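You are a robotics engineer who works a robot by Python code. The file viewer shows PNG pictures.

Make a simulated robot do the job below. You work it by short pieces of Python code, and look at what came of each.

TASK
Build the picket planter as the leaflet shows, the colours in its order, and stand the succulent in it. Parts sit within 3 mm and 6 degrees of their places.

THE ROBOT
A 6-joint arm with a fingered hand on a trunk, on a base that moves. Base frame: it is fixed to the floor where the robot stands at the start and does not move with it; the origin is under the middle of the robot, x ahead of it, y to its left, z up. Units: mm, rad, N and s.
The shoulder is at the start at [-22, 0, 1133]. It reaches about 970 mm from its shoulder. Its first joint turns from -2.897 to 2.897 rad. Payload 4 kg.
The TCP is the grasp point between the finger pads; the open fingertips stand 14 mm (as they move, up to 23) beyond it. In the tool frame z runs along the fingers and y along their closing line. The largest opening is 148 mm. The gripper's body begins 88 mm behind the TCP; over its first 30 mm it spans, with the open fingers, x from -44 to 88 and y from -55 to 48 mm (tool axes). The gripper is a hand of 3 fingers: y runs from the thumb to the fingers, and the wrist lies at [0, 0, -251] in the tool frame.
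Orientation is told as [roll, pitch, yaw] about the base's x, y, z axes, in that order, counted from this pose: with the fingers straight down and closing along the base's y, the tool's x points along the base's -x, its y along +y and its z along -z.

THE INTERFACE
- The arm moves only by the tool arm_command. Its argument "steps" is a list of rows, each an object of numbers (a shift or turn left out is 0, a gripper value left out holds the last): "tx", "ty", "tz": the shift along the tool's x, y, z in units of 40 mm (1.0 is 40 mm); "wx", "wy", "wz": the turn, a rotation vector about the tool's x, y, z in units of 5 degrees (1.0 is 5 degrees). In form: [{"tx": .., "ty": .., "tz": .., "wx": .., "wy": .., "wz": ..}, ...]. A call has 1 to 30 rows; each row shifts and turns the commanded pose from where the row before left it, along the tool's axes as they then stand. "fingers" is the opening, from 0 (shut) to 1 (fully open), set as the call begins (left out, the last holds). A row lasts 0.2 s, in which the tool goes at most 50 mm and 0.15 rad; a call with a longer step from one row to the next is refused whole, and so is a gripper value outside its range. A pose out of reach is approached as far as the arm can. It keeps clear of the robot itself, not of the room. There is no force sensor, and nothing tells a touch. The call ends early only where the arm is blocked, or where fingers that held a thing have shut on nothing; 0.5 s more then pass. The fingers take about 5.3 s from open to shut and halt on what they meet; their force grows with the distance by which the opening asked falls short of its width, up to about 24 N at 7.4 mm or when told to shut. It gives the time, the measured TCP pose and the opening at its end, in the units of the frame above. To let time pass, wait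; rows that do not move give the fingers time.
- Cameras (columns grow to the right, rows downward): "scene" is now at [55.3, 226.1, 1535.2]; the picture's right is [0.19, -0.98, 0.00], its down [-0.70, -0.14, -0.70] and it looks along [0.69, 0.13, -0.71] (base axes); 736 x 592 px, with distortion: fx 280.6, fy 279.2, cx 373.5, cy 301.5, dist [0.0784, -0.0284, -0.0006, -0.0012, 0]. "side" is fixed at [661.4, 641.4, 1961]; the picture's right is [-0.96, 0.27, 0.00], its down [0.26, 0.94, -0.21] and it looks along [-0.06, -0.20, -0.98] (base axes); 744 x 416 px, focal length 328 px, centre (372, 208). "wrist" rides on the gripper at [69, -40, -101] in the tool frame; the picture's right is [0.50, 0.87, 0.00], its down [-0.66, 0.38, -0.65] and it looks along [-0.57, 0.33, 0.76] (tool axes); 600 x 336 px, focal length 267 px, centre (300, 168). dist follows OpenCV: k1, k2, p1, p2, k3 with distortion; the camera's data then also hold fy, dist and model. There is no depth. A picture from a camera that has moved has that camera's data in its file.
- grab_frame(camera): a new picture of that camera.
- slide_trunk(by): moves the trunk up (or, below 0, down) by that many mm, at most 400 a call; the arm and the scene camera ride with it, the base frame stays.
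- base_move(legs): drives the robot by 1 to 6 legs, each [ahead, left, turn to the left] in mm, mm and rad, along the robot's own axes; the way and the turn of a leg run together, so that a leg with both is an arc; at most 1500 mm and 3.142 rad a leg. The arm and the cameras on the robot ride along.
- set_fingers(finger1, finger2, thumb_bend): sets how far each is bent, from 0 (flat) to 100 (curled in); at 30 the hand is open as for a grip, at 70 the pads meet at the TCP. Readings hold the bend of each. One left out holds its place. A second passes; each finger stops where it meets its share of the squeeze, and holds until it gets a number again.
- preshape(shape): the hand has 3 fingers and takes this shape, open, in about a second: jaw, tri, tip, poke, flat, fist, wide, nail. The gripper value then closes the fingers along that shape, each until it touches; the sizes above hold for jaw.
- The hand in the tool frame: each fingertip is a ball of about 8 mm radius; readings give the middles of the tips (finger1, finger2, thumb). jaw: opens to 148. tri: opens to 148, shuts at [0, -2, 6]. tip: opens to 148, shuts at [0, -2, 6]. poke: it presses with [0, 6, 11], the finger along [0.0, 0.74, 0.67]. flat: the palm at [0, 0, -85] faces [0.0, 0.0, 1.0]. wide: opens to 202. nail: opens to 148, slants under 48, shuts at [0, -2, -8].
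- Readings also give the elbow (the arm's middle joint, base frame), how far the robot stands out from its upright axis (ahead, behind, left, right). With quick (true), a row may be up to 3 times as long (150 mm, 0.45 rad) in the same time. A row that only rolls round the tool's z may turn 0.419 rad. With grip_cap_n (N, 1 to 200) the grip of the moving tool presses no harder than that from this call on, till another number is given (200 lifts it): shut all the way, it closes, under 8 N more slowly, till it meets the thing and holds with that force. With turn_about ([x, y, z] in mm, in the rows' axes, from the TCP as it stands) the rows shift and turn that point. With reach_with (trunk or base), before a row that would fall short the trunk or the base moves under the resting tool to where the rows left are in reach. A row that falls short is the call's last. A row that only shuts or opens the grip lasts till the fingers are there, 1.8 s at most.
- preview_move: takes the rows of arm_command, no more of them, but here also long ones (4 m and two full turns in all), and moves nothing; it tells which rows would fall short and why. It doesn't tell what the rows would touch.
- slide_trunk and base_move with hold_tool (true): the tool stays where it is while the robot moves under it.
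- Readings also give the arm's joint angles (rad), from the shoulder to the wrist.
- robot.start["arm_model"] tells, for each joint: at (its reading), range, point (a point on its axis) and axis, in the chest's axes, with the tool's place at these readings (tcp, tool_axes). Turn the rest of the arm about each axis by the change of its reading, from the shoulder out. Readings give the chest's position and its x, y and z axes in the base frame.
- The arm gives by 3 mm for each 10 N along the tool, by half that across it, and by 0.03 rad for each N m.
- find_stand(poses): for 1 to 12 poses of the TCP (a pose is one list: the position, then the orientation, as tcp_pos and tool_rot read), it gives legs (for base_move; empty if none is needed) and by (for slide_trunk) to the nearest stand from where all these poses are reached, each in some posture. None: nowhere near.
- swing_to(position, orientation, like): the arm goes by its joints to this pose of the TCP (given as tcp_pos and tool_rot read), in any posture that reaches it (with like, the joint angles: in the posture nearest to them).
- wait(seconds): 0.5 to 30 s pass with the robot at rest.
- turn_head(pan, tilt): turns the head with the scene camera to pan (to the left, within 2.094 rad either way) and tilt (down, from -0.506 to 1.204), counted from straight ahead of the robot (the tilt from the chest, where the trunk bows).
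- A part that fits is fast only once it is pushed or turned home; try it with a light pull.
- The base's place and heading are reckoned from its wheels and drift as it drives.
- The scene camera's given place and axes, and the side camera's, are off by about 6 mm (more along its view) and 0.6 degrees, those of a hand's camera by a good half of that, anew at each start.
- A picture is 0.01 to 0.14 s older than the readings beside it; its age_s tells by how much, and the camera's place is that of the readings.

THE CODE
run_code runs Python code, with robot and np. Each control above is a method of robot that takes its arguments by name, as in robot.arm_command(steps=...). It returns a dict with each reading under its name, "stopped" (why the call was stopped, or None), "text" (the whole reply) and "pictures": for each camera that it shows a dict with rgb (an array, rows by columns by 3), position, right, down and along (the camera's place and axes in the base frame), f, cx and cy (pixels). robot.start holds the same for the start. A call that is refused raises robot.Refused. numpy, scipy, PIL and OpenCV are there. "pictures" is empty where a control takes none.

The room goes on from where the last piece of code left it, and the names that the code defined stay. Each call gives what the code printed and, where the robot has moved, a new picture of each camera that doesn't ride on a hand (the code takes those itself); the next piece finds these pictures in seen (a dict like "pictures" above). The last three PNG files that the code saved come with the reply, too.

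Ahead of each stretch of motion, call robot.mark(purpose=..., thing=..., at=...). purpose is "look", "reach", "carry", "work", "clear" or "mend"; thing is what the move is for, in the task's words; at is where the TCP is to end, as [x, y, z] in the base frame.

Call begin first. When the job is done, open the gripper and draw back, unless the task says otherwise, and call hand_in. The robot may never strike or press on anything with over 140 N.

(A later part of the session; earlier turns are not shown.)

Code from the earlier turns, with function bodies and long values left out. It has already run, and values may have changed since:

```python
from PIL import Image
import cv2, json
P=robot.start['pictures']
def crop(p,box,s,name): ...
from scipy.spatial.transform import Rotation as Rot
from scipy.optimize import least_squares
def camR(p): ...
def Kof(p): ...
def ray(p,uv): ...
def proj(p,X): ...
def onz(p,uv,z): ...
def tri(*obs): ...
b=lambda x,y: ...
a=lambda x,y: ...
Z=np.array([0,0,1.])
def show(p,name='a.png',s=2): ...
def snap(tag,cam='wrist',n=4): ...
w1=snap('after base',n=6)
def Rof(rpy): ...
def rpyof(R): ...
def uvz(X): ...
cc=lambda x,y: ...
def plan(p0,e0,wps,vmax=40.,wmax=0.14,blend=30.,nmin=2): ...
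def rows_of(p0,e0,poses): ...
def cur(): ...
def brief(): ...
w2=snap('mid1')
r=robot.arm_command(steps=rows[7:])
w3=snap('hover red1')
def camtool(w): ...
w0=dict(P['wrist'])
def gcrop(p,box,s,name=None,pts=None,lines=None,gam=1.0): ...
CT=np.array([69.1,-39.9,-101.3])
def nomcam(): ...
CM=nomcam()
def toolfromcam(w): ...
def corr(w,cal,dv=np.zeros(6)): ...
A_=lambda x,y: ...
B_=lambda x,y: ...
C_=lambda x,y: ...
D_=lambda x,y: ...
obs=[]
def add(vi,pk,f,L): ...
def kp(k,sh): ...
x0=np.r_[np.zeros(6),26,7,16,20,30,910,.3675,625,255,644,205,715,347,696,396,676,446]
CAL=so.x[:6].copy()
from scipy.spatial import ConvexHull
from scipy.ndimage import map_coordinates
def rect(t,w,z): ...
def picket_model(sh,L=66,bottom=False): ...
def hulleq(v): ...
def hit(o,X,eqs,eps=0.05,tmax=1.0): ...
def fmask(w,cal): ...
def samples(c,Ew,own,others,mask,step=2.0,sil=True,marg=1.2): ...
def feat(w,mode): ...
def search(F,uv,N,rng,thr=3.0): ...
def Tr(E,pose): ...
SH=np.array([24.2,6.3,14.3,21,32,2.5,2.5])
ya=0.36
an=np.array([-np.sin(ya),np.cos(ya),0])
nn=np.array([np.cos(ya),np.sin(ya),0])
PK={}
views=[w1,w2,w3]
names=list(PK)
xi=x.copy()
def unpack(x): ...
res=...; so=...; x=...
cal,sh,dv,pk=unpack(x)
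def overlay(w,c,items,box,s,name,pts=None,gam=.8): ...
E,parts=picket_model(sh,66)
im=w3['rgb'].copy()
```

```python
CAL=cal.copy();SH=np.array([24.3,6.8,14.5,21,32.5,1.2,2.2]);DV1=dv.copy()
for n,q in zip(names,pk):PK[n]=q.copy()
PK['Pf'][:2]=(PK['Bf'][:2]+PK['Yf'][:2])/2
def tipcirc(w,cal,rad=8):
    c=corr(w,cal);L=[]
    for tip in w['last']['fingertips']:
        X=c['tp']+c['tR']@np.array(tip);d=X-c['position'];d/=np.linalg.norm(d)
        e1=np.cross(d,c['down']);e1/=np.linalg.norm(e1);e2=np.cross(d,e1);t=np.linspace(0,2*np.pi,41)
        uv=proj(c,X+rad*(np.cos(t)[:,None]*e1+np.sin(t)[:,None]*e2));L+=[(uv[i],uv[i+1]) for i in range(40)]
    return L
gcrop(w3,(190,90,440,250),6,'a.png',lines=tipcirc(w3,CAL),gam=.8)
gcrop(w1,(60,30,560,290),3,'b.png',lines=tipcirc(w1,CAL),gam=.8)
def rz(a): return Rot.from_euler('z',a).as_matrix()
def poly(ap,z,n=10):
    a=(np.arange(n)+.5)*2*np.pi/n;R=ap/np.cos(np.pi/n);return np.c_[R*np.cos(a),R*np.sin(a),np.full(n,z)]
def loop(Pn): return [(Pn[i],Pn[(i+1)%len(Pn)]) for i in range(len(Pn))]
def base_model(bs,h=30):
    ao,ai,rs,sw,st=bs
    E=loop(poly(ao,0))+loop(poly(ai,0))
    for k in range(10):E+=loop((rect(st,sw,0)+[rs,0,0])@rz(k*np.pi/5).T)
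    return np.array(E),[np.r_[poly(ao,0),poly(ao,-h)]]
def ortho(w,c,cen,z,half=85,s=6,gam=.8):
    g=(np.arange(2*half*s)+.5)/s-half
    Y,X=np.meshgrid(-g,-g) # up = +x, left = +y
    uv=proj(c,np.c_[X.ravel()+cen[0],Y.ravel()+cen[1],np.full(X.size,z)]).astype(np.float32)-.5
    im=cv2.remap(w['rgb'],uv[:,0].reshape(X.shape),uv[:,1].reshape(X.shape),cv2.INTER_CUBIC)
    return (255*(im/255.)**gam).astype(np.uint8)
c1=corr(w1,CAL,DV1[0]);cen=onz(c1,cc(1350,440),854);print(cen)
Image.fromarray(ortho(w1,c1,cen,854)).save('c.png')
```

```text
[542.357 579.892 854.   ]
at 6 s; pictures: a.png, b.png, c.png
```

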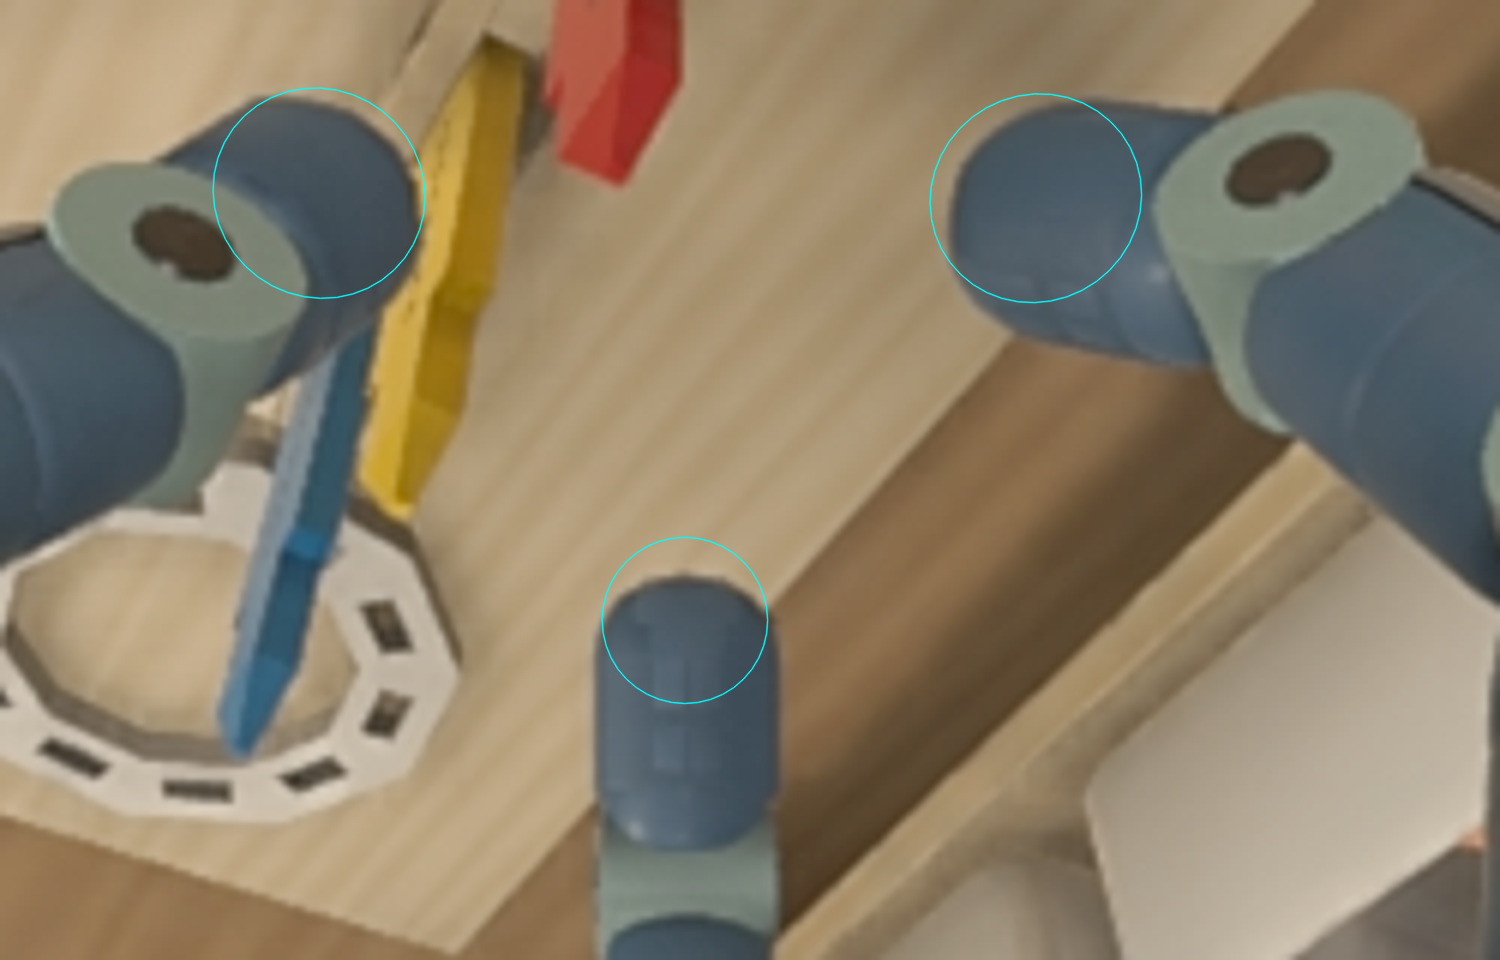

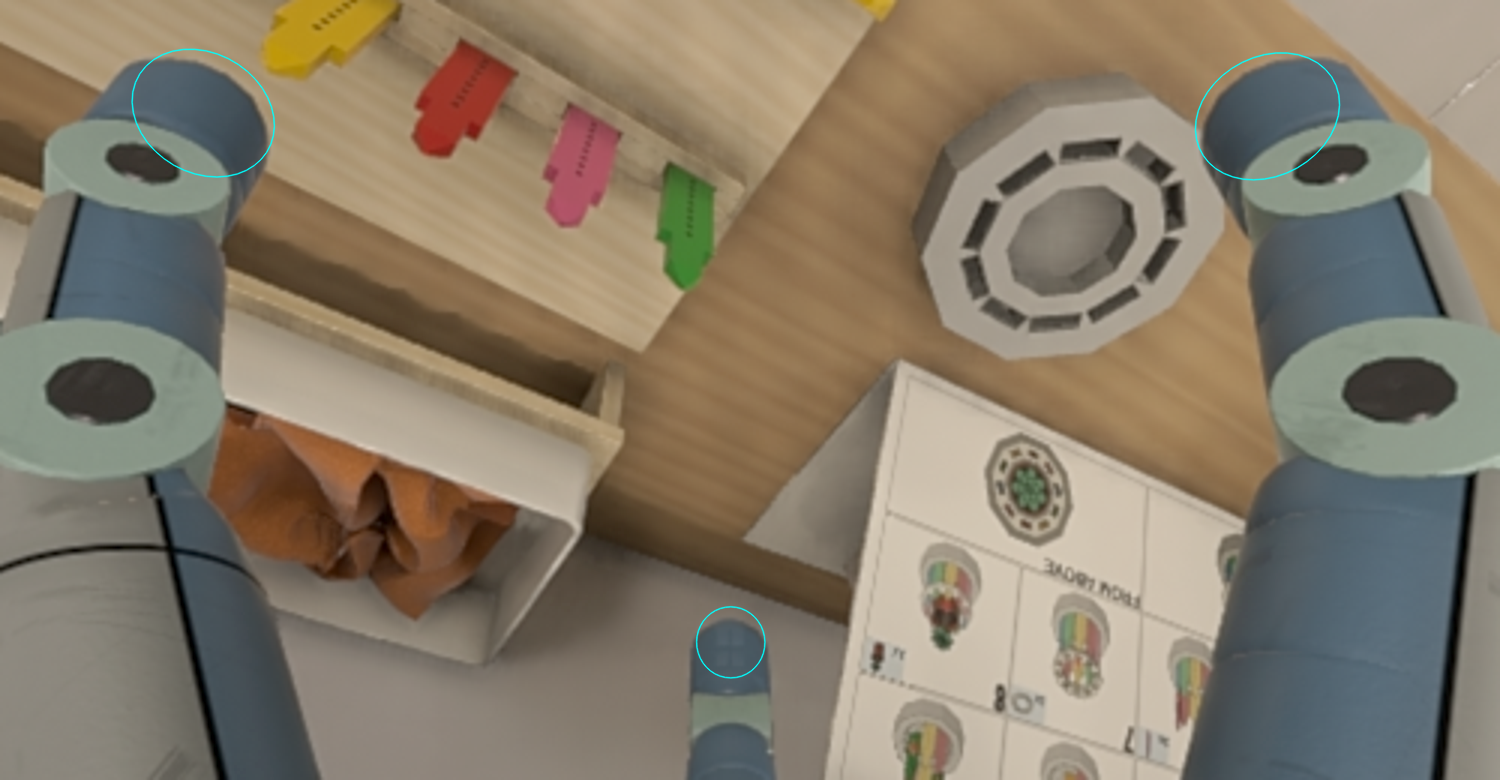

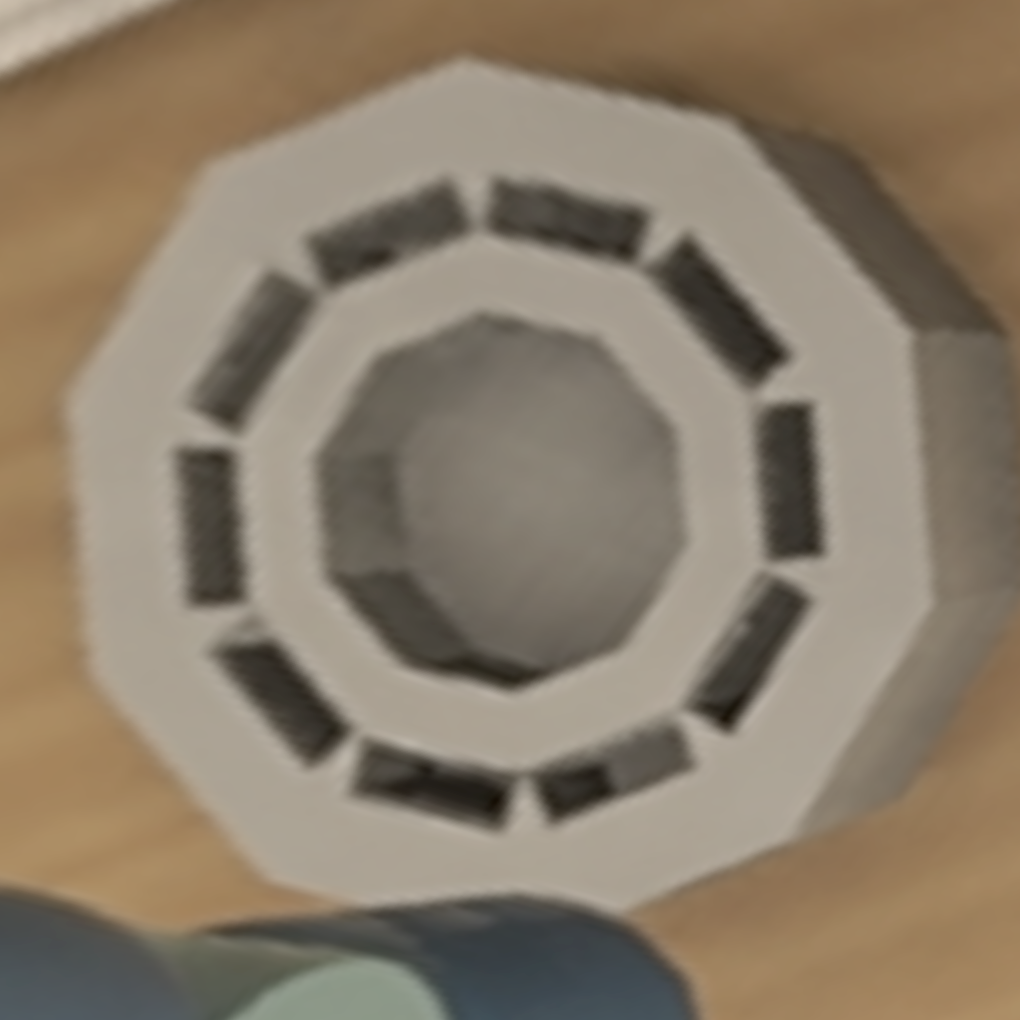

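```python
def est(w):
    """tool pose: mean of the TCP reading and the camera's reading"""
    p,R=toolfromcam(w);l=w['last']
    e=np.array(l['tool_rot'],float);q=l['joint angles'];y=l['robot x, y, heading'][2]-q[0]-q[6]-np.pi/2
    e[2]+=2*np.pi*np.round((y-e[2])/(2*np.pi))
    e2=rpyof(R);e2[2]+=2*np.pi*np.round((y-e2[2])/(2*np.pi))
    return (p+np.array(l['tcp_pos']))/2,.7*e+.3*e2
def camat(w,p,R,cal=None):
    cal=CAL if cal is None else cal
    M=CM@Rot.from_rotvec(cal[3:6]*1e-3).as_matrix().T@R.T
    q={k:w[k] for k in('f','cx','cy')};q['position']=p+R@(CT+cal[:3]);q['right'],q['down'],q['along']=M;q['tp']=p;q['tR']=R
    return q
def camest(w): p,e=est(w);return camat(w,p,Rof(e))
def fmask(w,cal=None):
    m=np.zeros(w['rgb'].shape[:2],np.uint8)
    if w.get('cam','wrist')!='wrist':return m
    c=camest(w)
    for i,tip in enumerate(w['last']['fingertips']):
        tip=np.array(tip);e=np.array([[.866,.5,0],[-.866,.5,0],[0,-1,0]][i]);rr=tip@e
        k2=e*np.interp(rr,[10,33,82],[54,63,76])+Z*(np.interp(rr,[10,33,82],[-18,-29,-37]));k1=tip*.64+k2*.36+3*e;k3=e*42-85*Z
        for a_,b_,ra,rb in((tip,k1,8.3,9.5),(k1,k2,9.5,11.5),(k2,k3,12,11)):
            for t in np.linspace(0,1,14):
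                X=c['tp']+c['tR']@(a_+(b_-a_)*t);dep=(X-c['position'])@c['along']
                if dep<15:continue
                uv=proj(c,X);cv2.circle(m,(int(uv[0]),int(uv[1])),int((ra+(rb-ra)*t)*c['f']/dep+1.5),1,-1)
    return m
def rob(e): return np.sign(e)*np.sqrt(np.log1p(e*e))
def fitpose(w,c,model,q0,sig,others=[],rngs=(4,2.5,1.5,1.5),sil=True,mode='col',prior=None,mask=None,thr=3.0):
    E,parts=model;q=np.array(q0,float);m=fmask(w) if mask is None else mask;pr=np.array(q0 if prior is None else prior,float)
    for rng in rngs:
        I,T,uv,N=samples(c,Tr(E,q),[hulleq(Tr(p,q)) for p in parts],others,m,sil=sil,step=1.5)
        t,ok=search(feat(w,mode),uv,N,rng,thr);I,T,t,N=I[ok],T[ok],t[ok],N[ok]
        X=E[I,0]+(E[I,1]-E[I,0])*T[:,None];sg=max(.35,rng*.25)
        so=least_squares(lambda q:np.r_[rob(((proj(c,Tr(X,q))-t)*N).sum(1)/sg),(q-pr)/sig],q,x_scale=sig);q=so.x
    e=((proj(c,Tr(X,q))-t)*N).sum(1)
    return q,dict(n=len(e),of=len(ok),med=float(np.median(np.abs(e))),inl=float(np.mean(np.abs(e)<.5)),pts=t)
def qual(i): return 'n %d/%d med %.2f inl %.2f'%(i['n'],i['of'],i['med'],i['inl'])
def occl(D,skip=None,L=66):
    parts=picket_model(SH,L)[1]
    return [hulleq(Tr(p,q)) for n,q in D.items() if n!=skip for p in parts]
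MV=[];W=w3
def go(wps,frm=None,tag='',fingers=None,cap=None,**k):
    global r,W
    p0,e0=est(W) if frm is None else frm
    ps=plan(p0,e0,wps,**k);rows=rows_of(p0,e0,ps);kw={}
    if fingers is not None:kw['fingers']=fingers
    if cap is not None:kw['grip_cap_n']=cap
    for i in range(0,len(rows),30):
        r=robot.arm_command(steps=rows[i:i+30],**kw);kw={}
        if r['stopped']:break
    W=snap(tag);p,e=est(W);MV.append((p0,e0,ps[-1],W))
    print(tag,len(rows),'rows; err',(p-ps[-1][:3]).round(2),((e-ps[-1][3:])*1e3).round(1));brief()
    if r['stopped']: raise RuntimeError(r['text'])
    return W
def intool(w,q,pt=[0,0,0]):
    c=camest(w);return c['tR'].T@(Tr(np.array(pt,float),q)-c['tp'])
GZ=909.5;YP=0.357-np.pi/2
g=Tr(np.array([0,0,-9.]),PK['Rb'])+5*nn;g[2]=GZ
go([(np.r_[g[:2],958],[0,0,YP]),(g,[0,0,YP])],tag='at red1',vmax=25)
q,i=fitpose(W,camest(W),picket_model(SH,60),PK['Rb'],np.array([2,2,2,.02,.02,.03]),occl(PK,'Rb'));print(q,qual(i),intool(W,q,[0,0,-9]))
overlay(W,camest(W),[(*picket_model(SH,66),q)],(150,0,460,280),4,'a.png',pts=i['pts']);show(W,'b.png')
```

```text
at red1 5 rows; err [ 1.9  -0.3  -0.29] [1.7 0.5 5.3]
t 7.6 tcp [720.4, 346.2, 909.7] rot [0.002, 0.0, -1.208] gap 47.5 tips [[26.9, 15.3, 6.4], [-27.0, 15.5, 6.1], [0.0, -33.0, 5.9]] q [0.108, 0.648, 0.0, 1.574, 0.019, 0.794, -0.084] chest [154.2, 173.6, 1136.3] stopped None
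[714.092 344.618 912.534  -0.007  -0.005   0.347] n 127/127 med 0.10 inl 0.99 [ 0.729 -6.184  5.663]
at 8 s; pictures: scene, side, a.png, b.png
```

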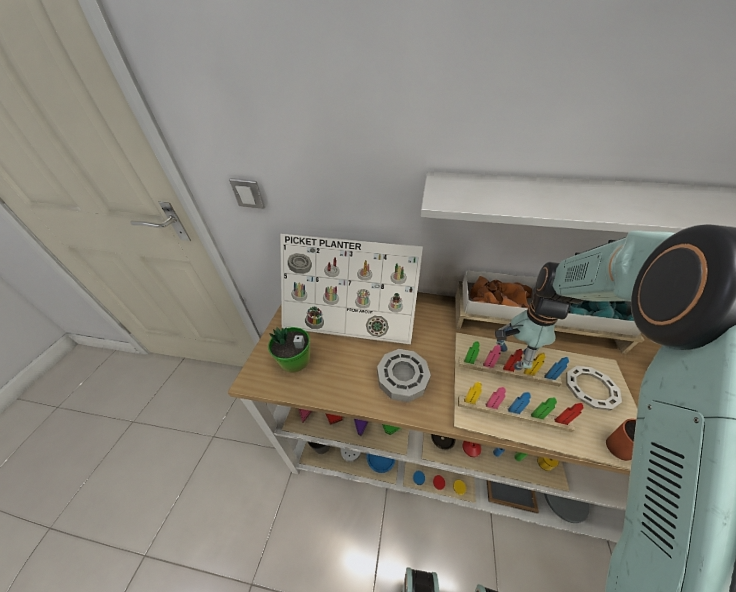

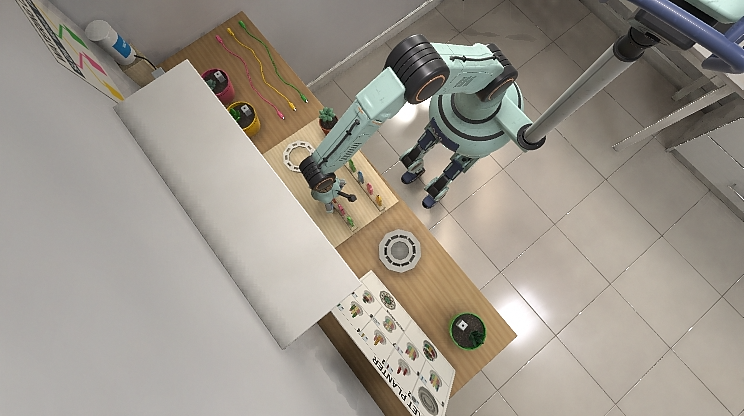

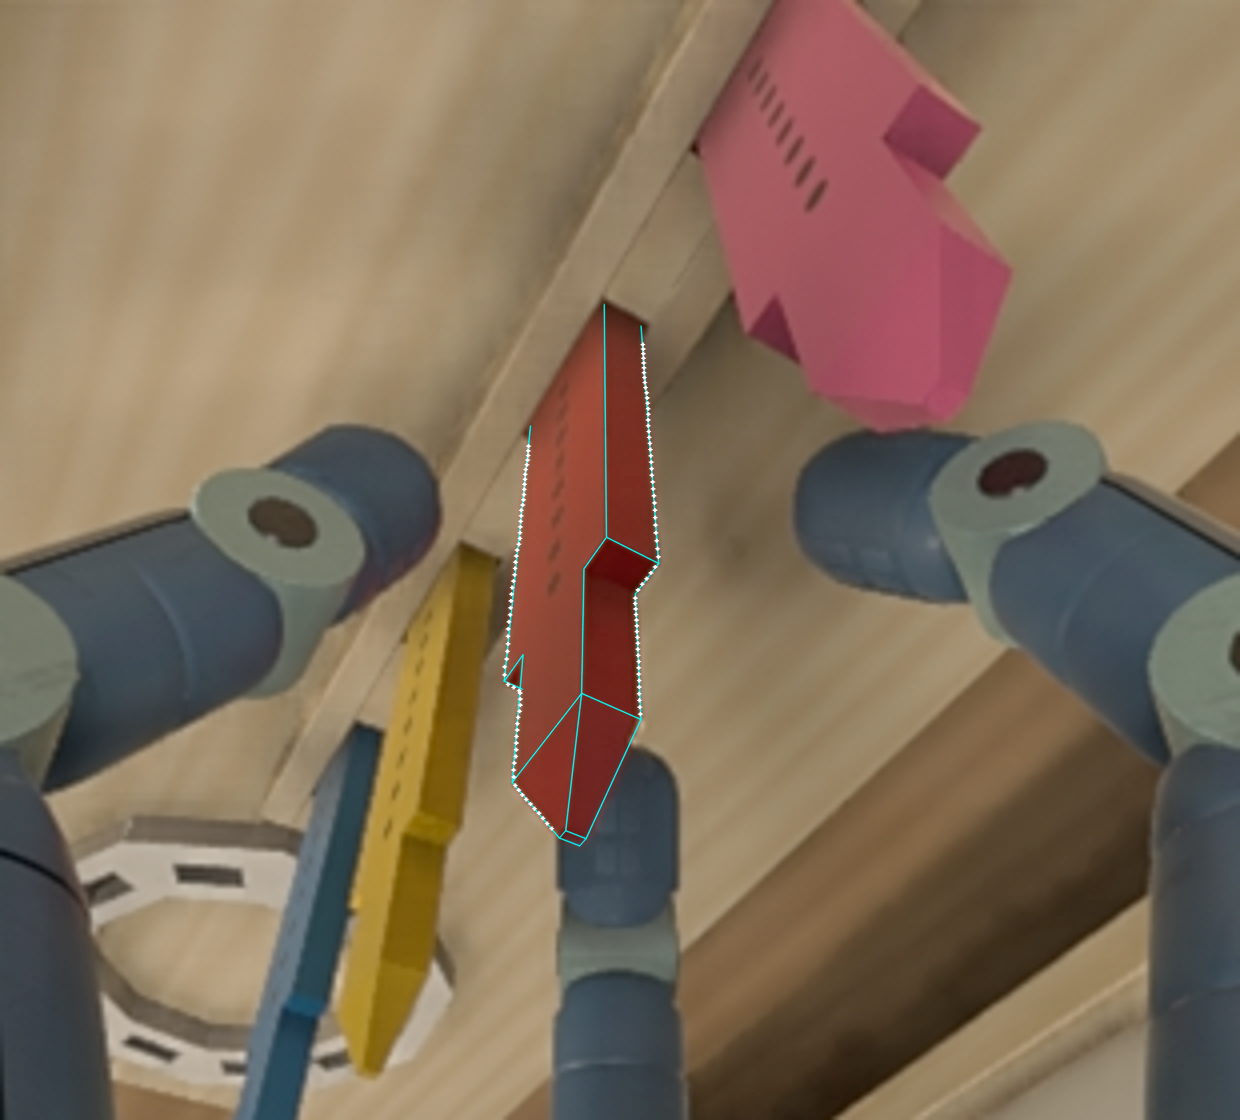

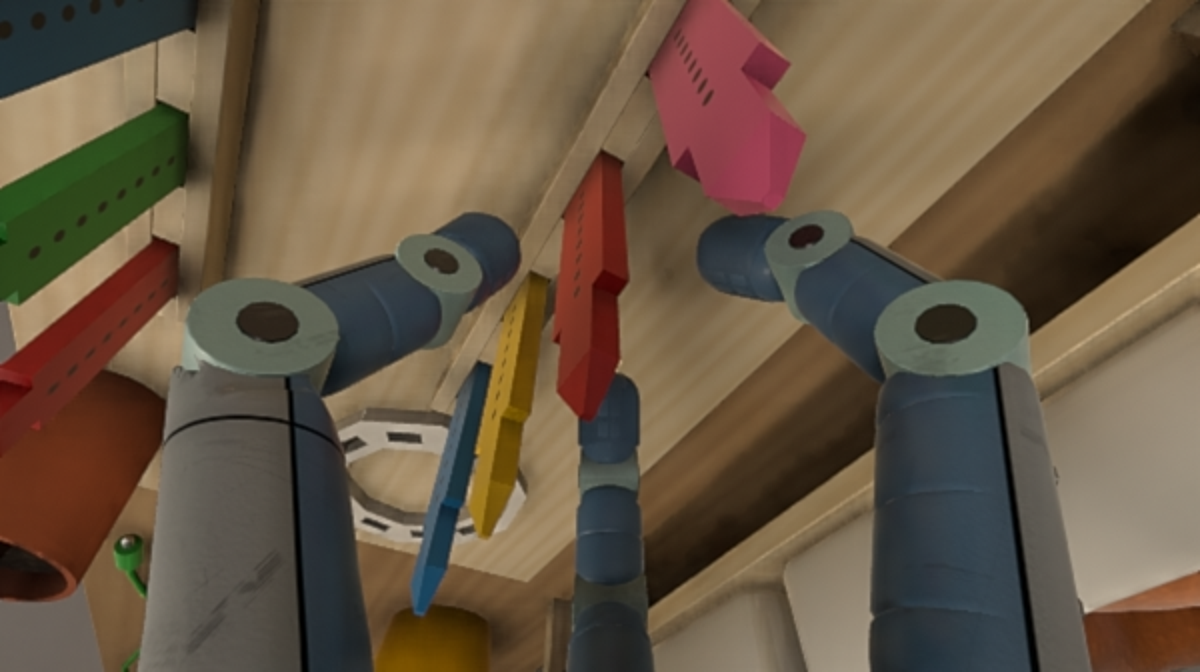

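```python
def grip(f,tag,cap=None,n=1):
    global r,W
    kw={} if cap is None else {'grip_cap_n':cap}
    r=robot.arm_command(steps=[{}]*n,fingers=f,**kw);W=snap(tag);brief()
def heldinfo(w,q):
    c=camest(w);Rp=Rot.from_euler('xyz',q[3:]).as_matrix()
    Rn=np.array([[0,1,0],[1,0,0],[0,0,-1.]])
    return 'in tool %s rot(mrad) %s'%(intool(w,q,[0,0,-9]).round(2),(Rot.from_matrix(c['tR'].T@Rp@Rn.T).as_rotvec()*1e3).round(0))
grip(0,'grip red1');print(r['text'])
q,i=fitpose(W,camest(W),picket_model(SH,60),q,np.array([2,2,2,.03,.03,.05]),occl(PK,'Rb'));print(q,qual(i),heldinfo(W,q))
overlay(W,camest(W),[(*picket_model(SH,66),q)],(150,0,460,280),4,'a.png',pts=i['pts']);
```

```text
t 9.9 tcp [719.9, 346.1, 909.8] rot [0.0, 0.0, -1.208] gap 4.1 tips [[5.2, 5.4, 5.2], [-4.8, 5.2, 5.7], [-0.2, -11.0, 6.1]] q [0.108, 0.648, 0.0, 1.576, 0.019, 0.794, -0.084] chest [154.3, 173.6, 1136.3] stopped None
t: 9.9
tcp_pos: [719.9, 346.1, 909.8]
tool_rot: [0.0, 0.0, -1.208]
finger_gap: 4.1
shape: jaw
bend: [71.0, 71.0, 68.0]
fingertips: [[5.2, 5.4, 5.2], [-4.8, 5.2, 5.7], [-0.2, -11.0, 6.1]]
joint angles: [0.108, 0.648, 0.0, 1.576, 0.019, 0.794, -0.084]
elbow: [456.1, 270.4, 1374.7]
joints allow a turn about the tool's z of: [2.967, -2.793]
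trunk travel left (down, up): [-281.0, 35.0]
robot x, y, heading: [204.8, 194.5, 0.396]
stands out: [587.0, 273.0, 338.0, 260.0]
chest position: [154.3, 173.6, 1136.3]
chest axes: [[0.9141, 0.3858, -0.1249], [-0.3888, 0.9213, 0.0], [0.1151, 0.0486, 0.9922]]
head pan, tilt: [0.19, 0.794]
[716.318 345.316 913.667  -0.007   0.017   0.344] n 64/64 med 0.07 inl 0.95 in tool [ 0.52 -3.53  4.67] rot(mrad) [17. -8. 19.]
at 10 s; pictures: scene, side, a.png
```

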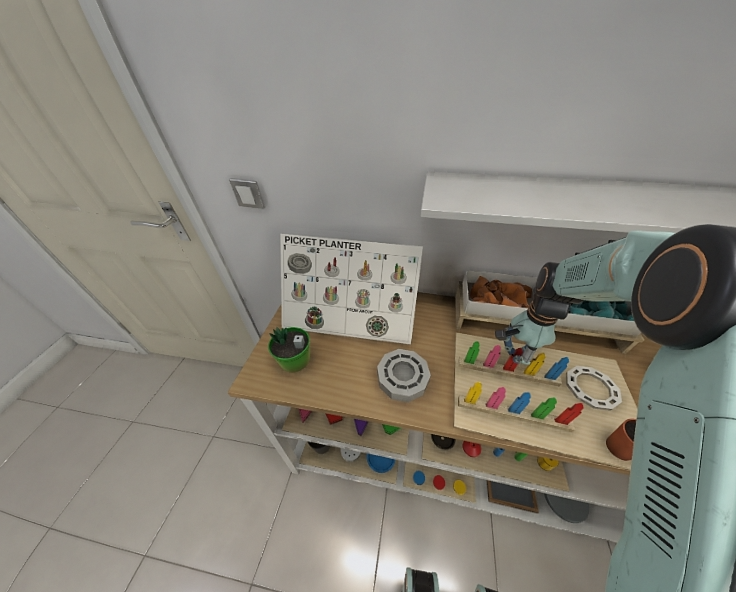

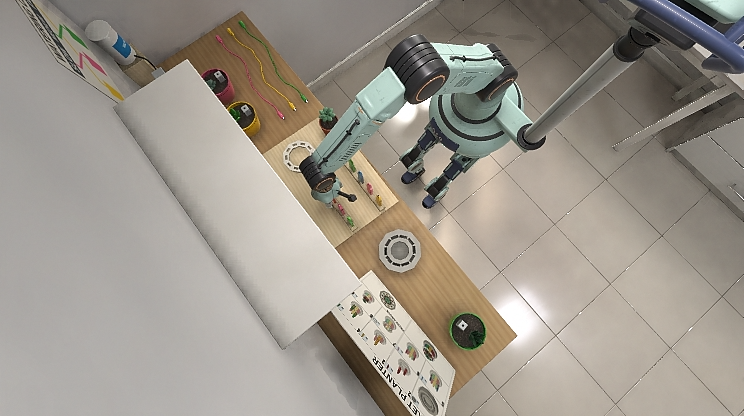

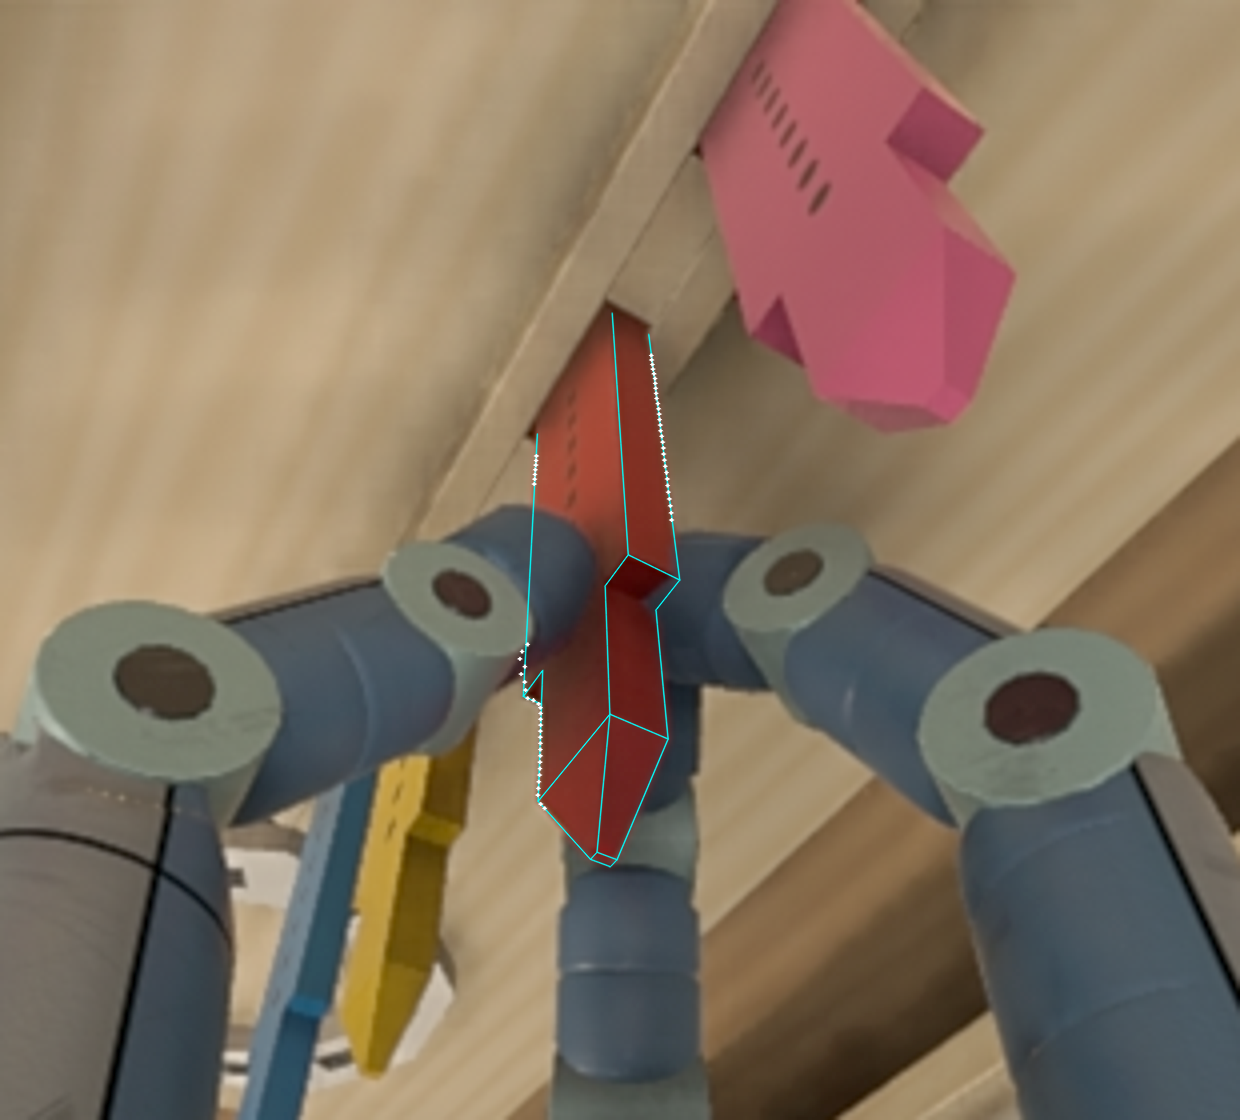

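```python
def toT(w,q):
    c=camest(w);return c['tR'].T@(q[:3]-c['tp']),c['tR'].T@Rot.from_euler('xyz',q[3:]).as_matrix()
def fromT(w,H):
    c=camest(w);return np.r_[c['tp']+c['tR']@H[0],Rot.from_matrix(c['tR']@H[1]).as_euler('xyz')]
H=toT(W,q);del PK['Rb']
BS=np.array([70.5,30.2,48.5,26.5,9.5])
BQ,i=fitpose(w1,c1,base_model(BS),[543.7,581.2,854,0,0,np.radians(57.5)],np.array([3,3,.01,1e-4,1e-4,.05]),sil=False,mode='lum',rngs=(1.5,1.5));print(BQ,qual(i))
def slot(k): a=BQ[5]+k*np.pi/5;return BQ[:3]+BS[2]*np.array([np.cos(a),np.sin(a),0]),a
sp,sa=slot(0);t=sp+3.3*np.array([np.cos(sa),np.sin(sa),0]);ye=sa-np.pi/2
p0,e0=est(W)
robot.mark(purpose="carry",thing="first red picket",at=[float(t[0]),float(t[1]),915.])
go([(np.r_[p0[:2]-1.5*nn[:2],1048],[0,0,YP]),(np.r_[t[:2],1048],[0,0,ye]),(np.r_[t[:2],990],[0,0,ye])],tag='over slot0',blend=25)
q,i=fitpose(W,camest(W),picket_model(SH,70),fromT(W,H),np.array([1,1,1,.03,.03,.05]));print(q,qual(i),heldinfo(W,q))
overlay(W,camest(W),[(*picket_model(SH,84,True),q),(*base_model(BS),BQ)],(130,0,430,230),5,'a.png',pts=i['pts']);gcrop(W,(130,0,430,230),5,'b.png');
```

```text
[543.635 581.518 854.     -0.      0.      1.025] n 515/516 med 0.13 inl 0.97
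over slot0 15 rows; err [ 1.03  3.37 -0.84] [-3.9  3.5 -5.6]
t 13.3 tcp [571.4, 629.0, 988.8] rot [-0.004, 0.003, -0.552] gap 4.1 tips [[6.0, 3.4, 5.1], [-4.8, 5.2, 5.7], [-0.2, -11.0, 6.1]] q [-0.463, 0.613, 0.0, 1.393, -0.063, 1.03, -0.127] chest [154.3, 173.8, 1136.3] stopped None
[569.308 625.973 993.089  -0.007  -0.003   0.994] n 75/75 med 0.10 inl 0.96 in tool [ 0.18 -3.84  5.09] rot(mrad) [ -7. -11.  24.]
at 13 s; pictures: scene, side, a.png, b.png
```

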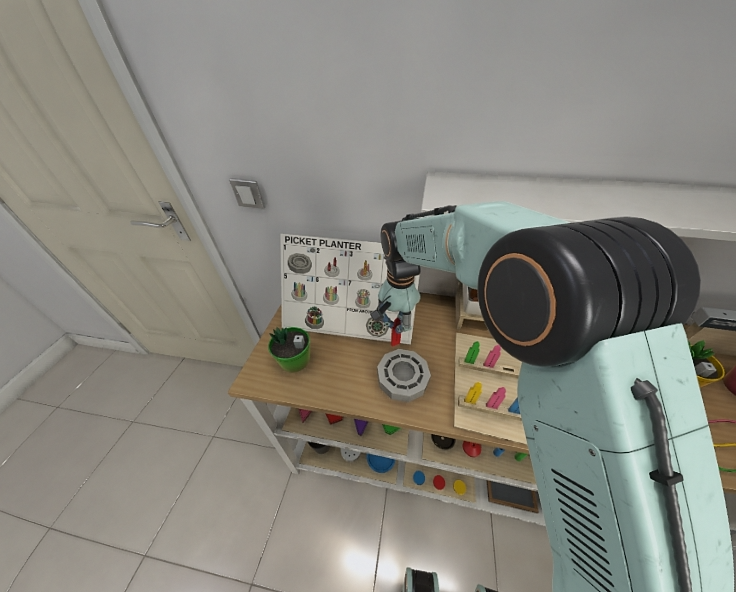

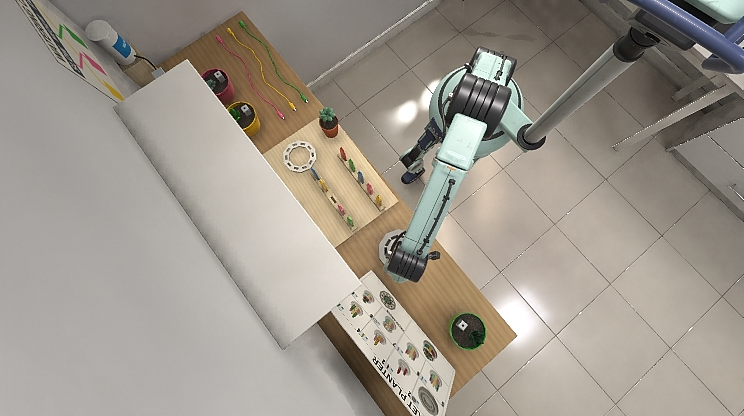

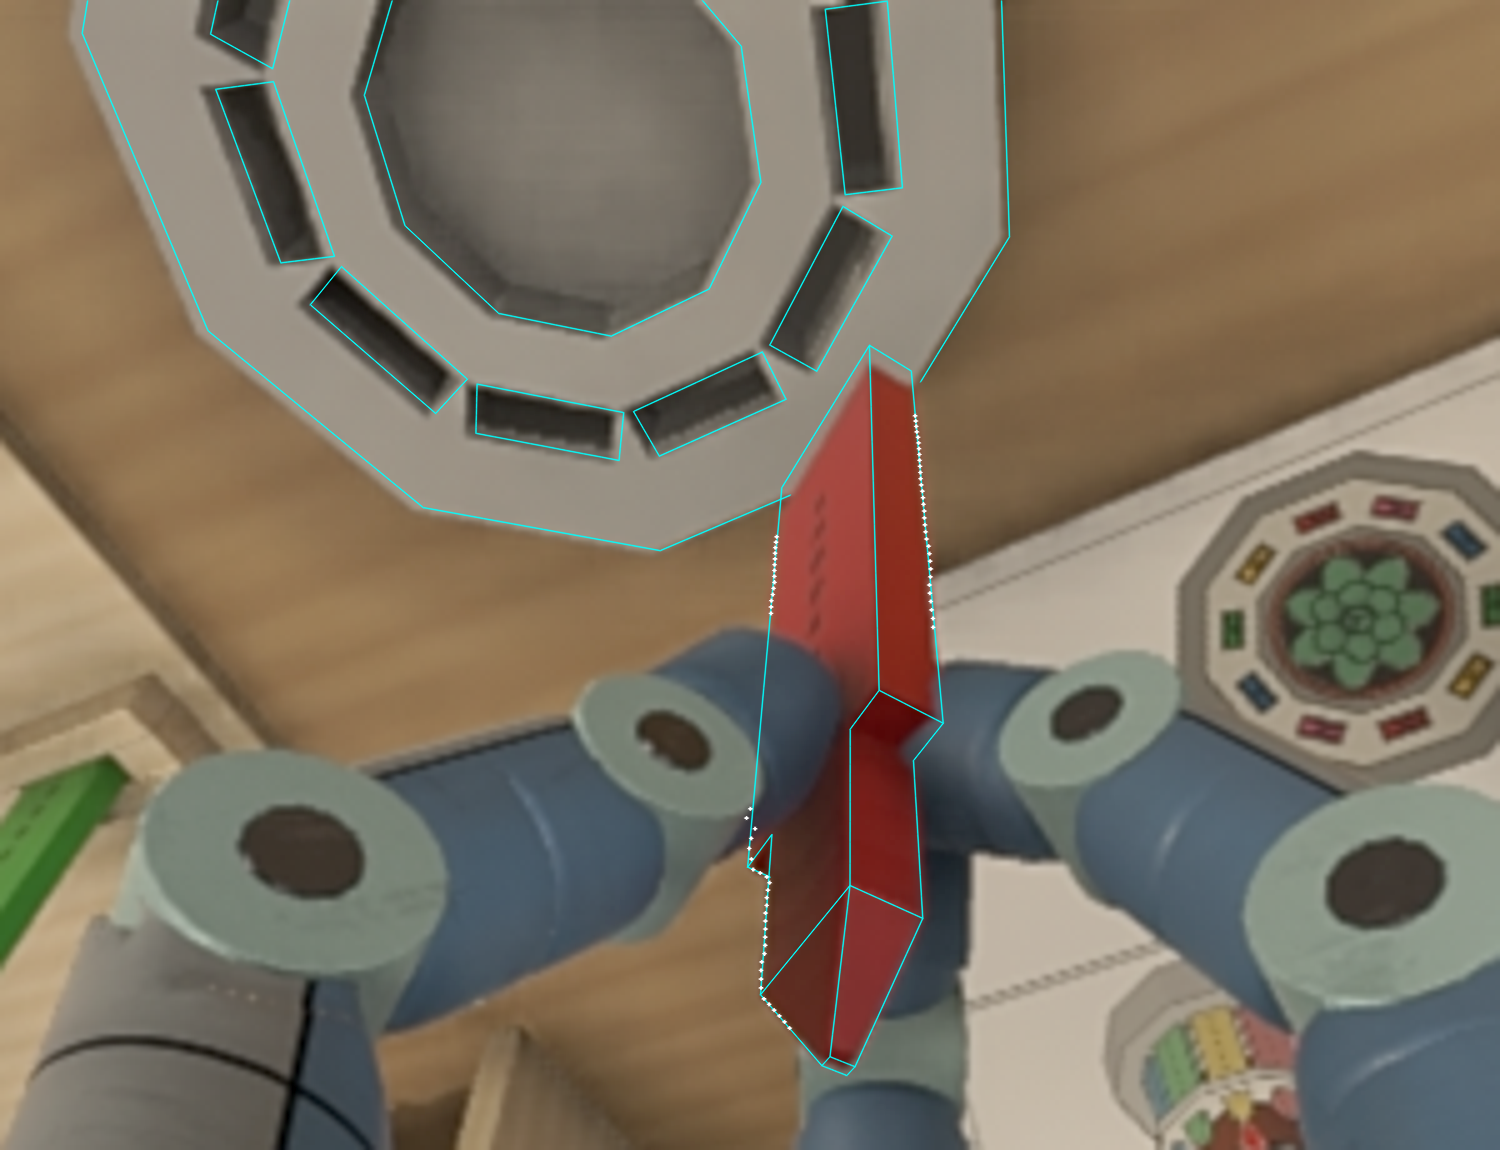

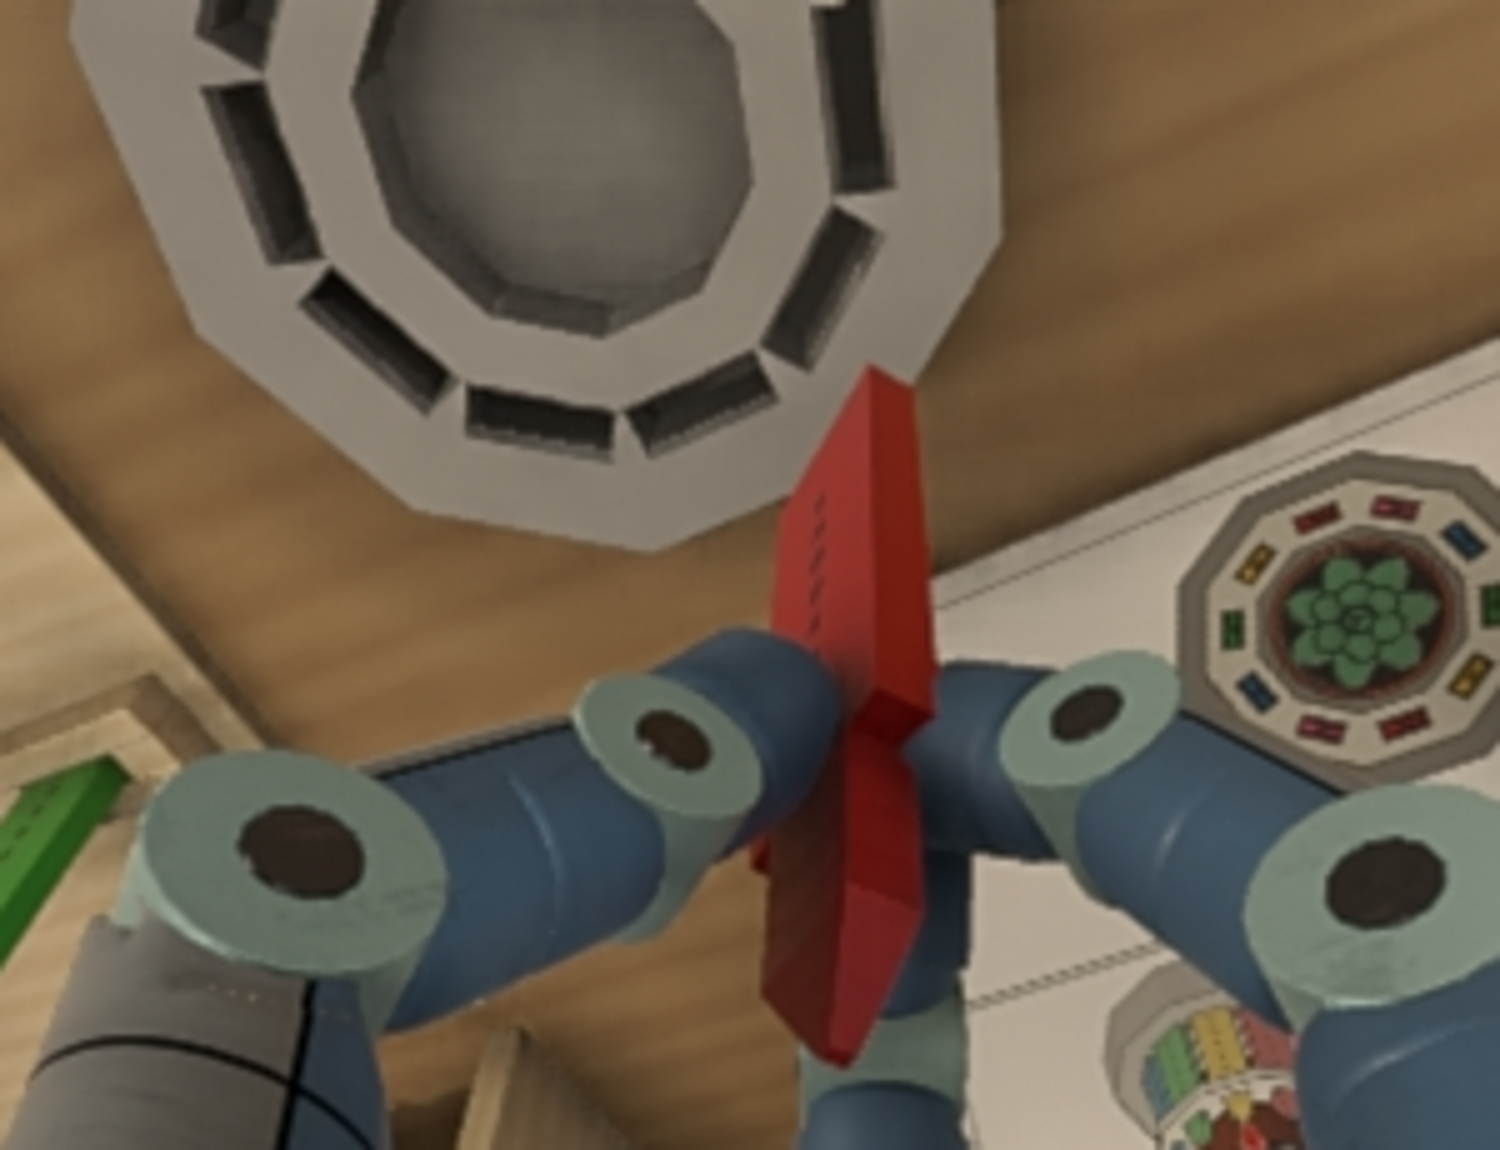

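```python
def fmask(w,cal=None):
    m=np.full(w['rgb'].shape[:2],1e5,np.float32)
    if w.get('cam','wrist')!='wrist':return m
    c=camest(w);C=[]
    for i,tip in enumerate(w['last']['fingertips']):
        tip=np.array(tip);e=np.array([[.866,.5,0],[-.866,.5,0],[0,-1,0]][i]);rr=tip@e
        tip=e*(rr+np.interp(rr,[10,33,82],[2.5,1.5,1]))+Z*(tip[2]-1.5)
        k2=e*np.interp(rr,[10,33,82],[46,60,76])+Z*(np.interp(rr,[10,33,82],[-25,-29,-37]));k1=tip*.64+k2*.36+1*e;k3=e*42-85*Z
        for a_,b_,ra,rb in((tip,k1,8.8,9.8),(k1,k2,9.8,11.5),(k2,k3,12,11.5)):
            for t in np.linspace(0,1,14):
                X=c['tp']+c['tR']@(a_+(b_-a_)*t);dep=(X-c['position'])@c['along']
                if dep>=15: C.append((dep,proj(c,X),(ra+(rb-ra)*t)*c['f']/dep+1.5))
    for dep,uv,rad in sorted(C,key=lambda x:-x[0]): cv2.circle(m,(int(uv[0]),int(uv[1])),int(rad),float(dep-3),-1)
    return m
import inspect
def samples(c,Ew,own,others,mask,step=2.0,sil=True,marg=1.2):
    I=[];T=[]
    dep=(Ew-c['position'])@np.array(c['along'])
    A=proj(c,Ew[:,0]);B=proj(c,Ew[:,1]);Ls=np.linalg.norm(A-B,axis=1)
    for i,l in enumerate(Ls):
        if l<2*marg+.3 or l>900 or dep[i].min()<10:continue
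        n=max(1,int((l-2*marg)/step)+1)
        ts=np.array([.5]) if n==1 else np.linspace(marg/l,1-marg/l,n)
        I+=[i]*n;T+=list(ts)
    I=np.array(I,int);T=np.array(T)
    if len(I)==0:return I,T,np.zeros((0,2)),np.zeros((0,2))
    X=Ew[I,0]+(Ew[I,1]-Ew[I,0])*T[:,None];uv=proj(c,X)
    d=(B-A)[I]/Ls[I,None];N=np.c_[-d[:,1],d[:,0]]
    H,W=mask.shape;o=np.array(c['position']);dp=(X-o)@np.array(c['along'])
    ok=(uv[:,0]>3)&(uv[:,0]<W-3)&(uv[:,1]>3)&(uv[:,1]<H-3)
    ok&=mask[np.clip(uv[:,1].astype(int),0,H-1),np.clip(uv[:,0].astype(int),0,W-1)]>dp
    ok&=~hit(o,X,own,eps=.01)
    if others: ok&=~hit(o,X,others,eps=-1.0)
    if sil:
        off=(N[:,:1]*np.array(c['right'])+N[:,1:]*np.array(c['down']))*(dp/c['f'])[:,None]*.15
        h1=hit(o,X+off,own,0,9);h2=hit(o,X-off,own,0,9)
        ok&=h1^h2; N=np.where(h1[:,None],-N,N)
    return I[ok],T[ok],uv[ok],N[ok]
w4=W
for L in (77,78,79,80,81):
    q2,i=fitpose(W,camest(W),picket_model(SH,L,True),q,np.array([1,1,1,.03,.03,.05]),sil=False,thr=2);print(L,q2,qual(i),heldinfo(W,q2),Tr(np.array([0,0,-82.]),q2))
def bundle_flat(modelf,sh0,q0,views,others,rngs=(2.5,1.5),mode='lum',shsig=1.0):
    ns=len(sh0);x=np.r_[sh0,q0[[0,1,2,5]],np.zeros(6*len(views))];xi=x.copy()
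    def un(x):
        cs=[]
        for w,d in zip(views,x[ns+4:].reshape(-1,6)):
            p,e=est(w);cs.append(camat(w,p+d[:3],Rot.from_rotvec(d[3:]*1e-3).as_matrix()@Rof(e)))
        return x[:ns],np.r_[x[ns:ns+3],0,0,x[ns+3]],cs
    for rng in rngs:
        sh,q,cs=un(x);E,parts=modelf(sh);M=[]
        for w,c,ot in zip(views,cs,others):
            I,T,uv,N=samples(c,Tr(E,q),[hulleq(Tr(p,q)) for p in parts],ot,fmask(w),sil=False)
            t,ok=search(feat(w,mode),uv,N,rng);M.append((I[ok],T[ok],t[ok],N[ok]))
        def res(x):
            sh,q,cs=un(x);E,_=modelf(sh);d=x[ns+4:].reshape(-1,6)
            return np.r_[np.concatenate([rob(((proj(c,Tr(E[I,0]+(E[I,1]-E[I,0])*T[:,None],q))-t)*N).sum(1)/.4) for c,(I,T,t,N) in zip(cs,M)]),(d[:,:3]/.4).ravel(),(d[:,3:]/1.2).ravel(),(x-xi)[:ns]/shsig/3]
        so=least_squares(res,x,x_scale='jac',max_nfev=25);x=so.x
    n=sum(len(m[0]) for m in M);print('n',[len(m[0]) for m in M],'med',np.median(np.abs(so.fun[:n]))*.4,x[ns+4:].reshape(-1,6))
    return un(x)
qb,i=fitpose(W,camest(W),base_model(BS),BQ,np.array([3,3,3,1e-3,1e-3,.05]),occl({'h':q},L=80),sil=False,mode='lum');print(qb,qual(i))
bs,bq,cs=bundle_flat(base_model,BS,qb,[w1,W],[[],occl({'h':q},L=80)]);print(bs,bq)
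q2,i=fitpose(W,camest(W),picket_model(SH,79,True),q,np.array([1,1,1,.03,.03,.05]),sil=False,thr=2)
overlay(W,camest(W),[(*picket_model(SH,79,True),q2),(*base_model(BS),qb)],(230,30,370,220),7,'a.png',pts=i['pts'])
gcrop(snap('s','scene'),(365,295,440,410),11,'b.png')
# chain of commanded poses
pc=np.array([718.98,348.44,980.]);Rc=Rof([0,0,-1.2])
for p0,e0,pe,w in MV:
    Ra=Rof(e0);pc=pc+Rc@Ra.T@(pe[:3]-p0);Rc=Rc@Ra.T@Rof(pe[3:]);p,e=est(w);print('chain err',p-pc,(e-rpyof(Rc))*1e3)
```

```text
77 [568.024 625.982 994.286  -0.016  -0.009   1.016] n 287/302 med 0.19 inl 0.85 in tool [ 1.21 -4.46  3.89] rot(mrad) [-13. -20.   3.] [569.529 625.925 912.3  ]
78 [567.995 625.987 994.395  -0.02   -0.011   1.016] n 287/302 med 0.20 inl 0.86 in tool [ 1.2  -4.45  3.78] rot(mrad) [-15. -23.   3.] [569.86  625.927 912.416]
79 [568.086 625.985 994.38   -0.023  -0.013   1.015] n 285/302 med 0.21 inl 0.87 in tool [ 1.09 -4.39  3.8 ] rot(mrad) [-17. -26.   4.] [570.23  625.928 912.408]
80 [568.125 625.989 994.425  -0.026  -0.015   1.015] n 283/301 med 0.21 inl 0.86 in tool [ 1.04 -4.34  3.75] rot(mrad) [-19. -29.   4.] [570.573 625.931 912.461]
81 [568.126 625.997 994.514  -0.029  -0.017   1.015] n 284/301 med 0.22 inl 0.85 in tool [ 1.01 -4.32  3.66] rot(mrad) [-21. -33.   4.] [570.888 625.942 912.56 ]
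[543.297 580.174 855.767   0.     -0.      1.025] n 611/619 med 0.25 inl 0.81
n [397, 469] med 0.1170131657639259 [[-0.149  0.07   0.265  0.636  0.416  0.206]
 [ 0.149 -0.069 -0.265 -0.226 -0.289  0.099]]
[70.229 30.302 48.163 26.738 10.107] [543.276 580.234 856.368   0.      0.      1.026]
chain err [0.376 1.112 1.332] [3.088 0.511 4.473]
chain err [-0.436  3.619  0.727] [-2.509  3.081 -1.171]
at 13 s; pictures: a.png, b.png
```

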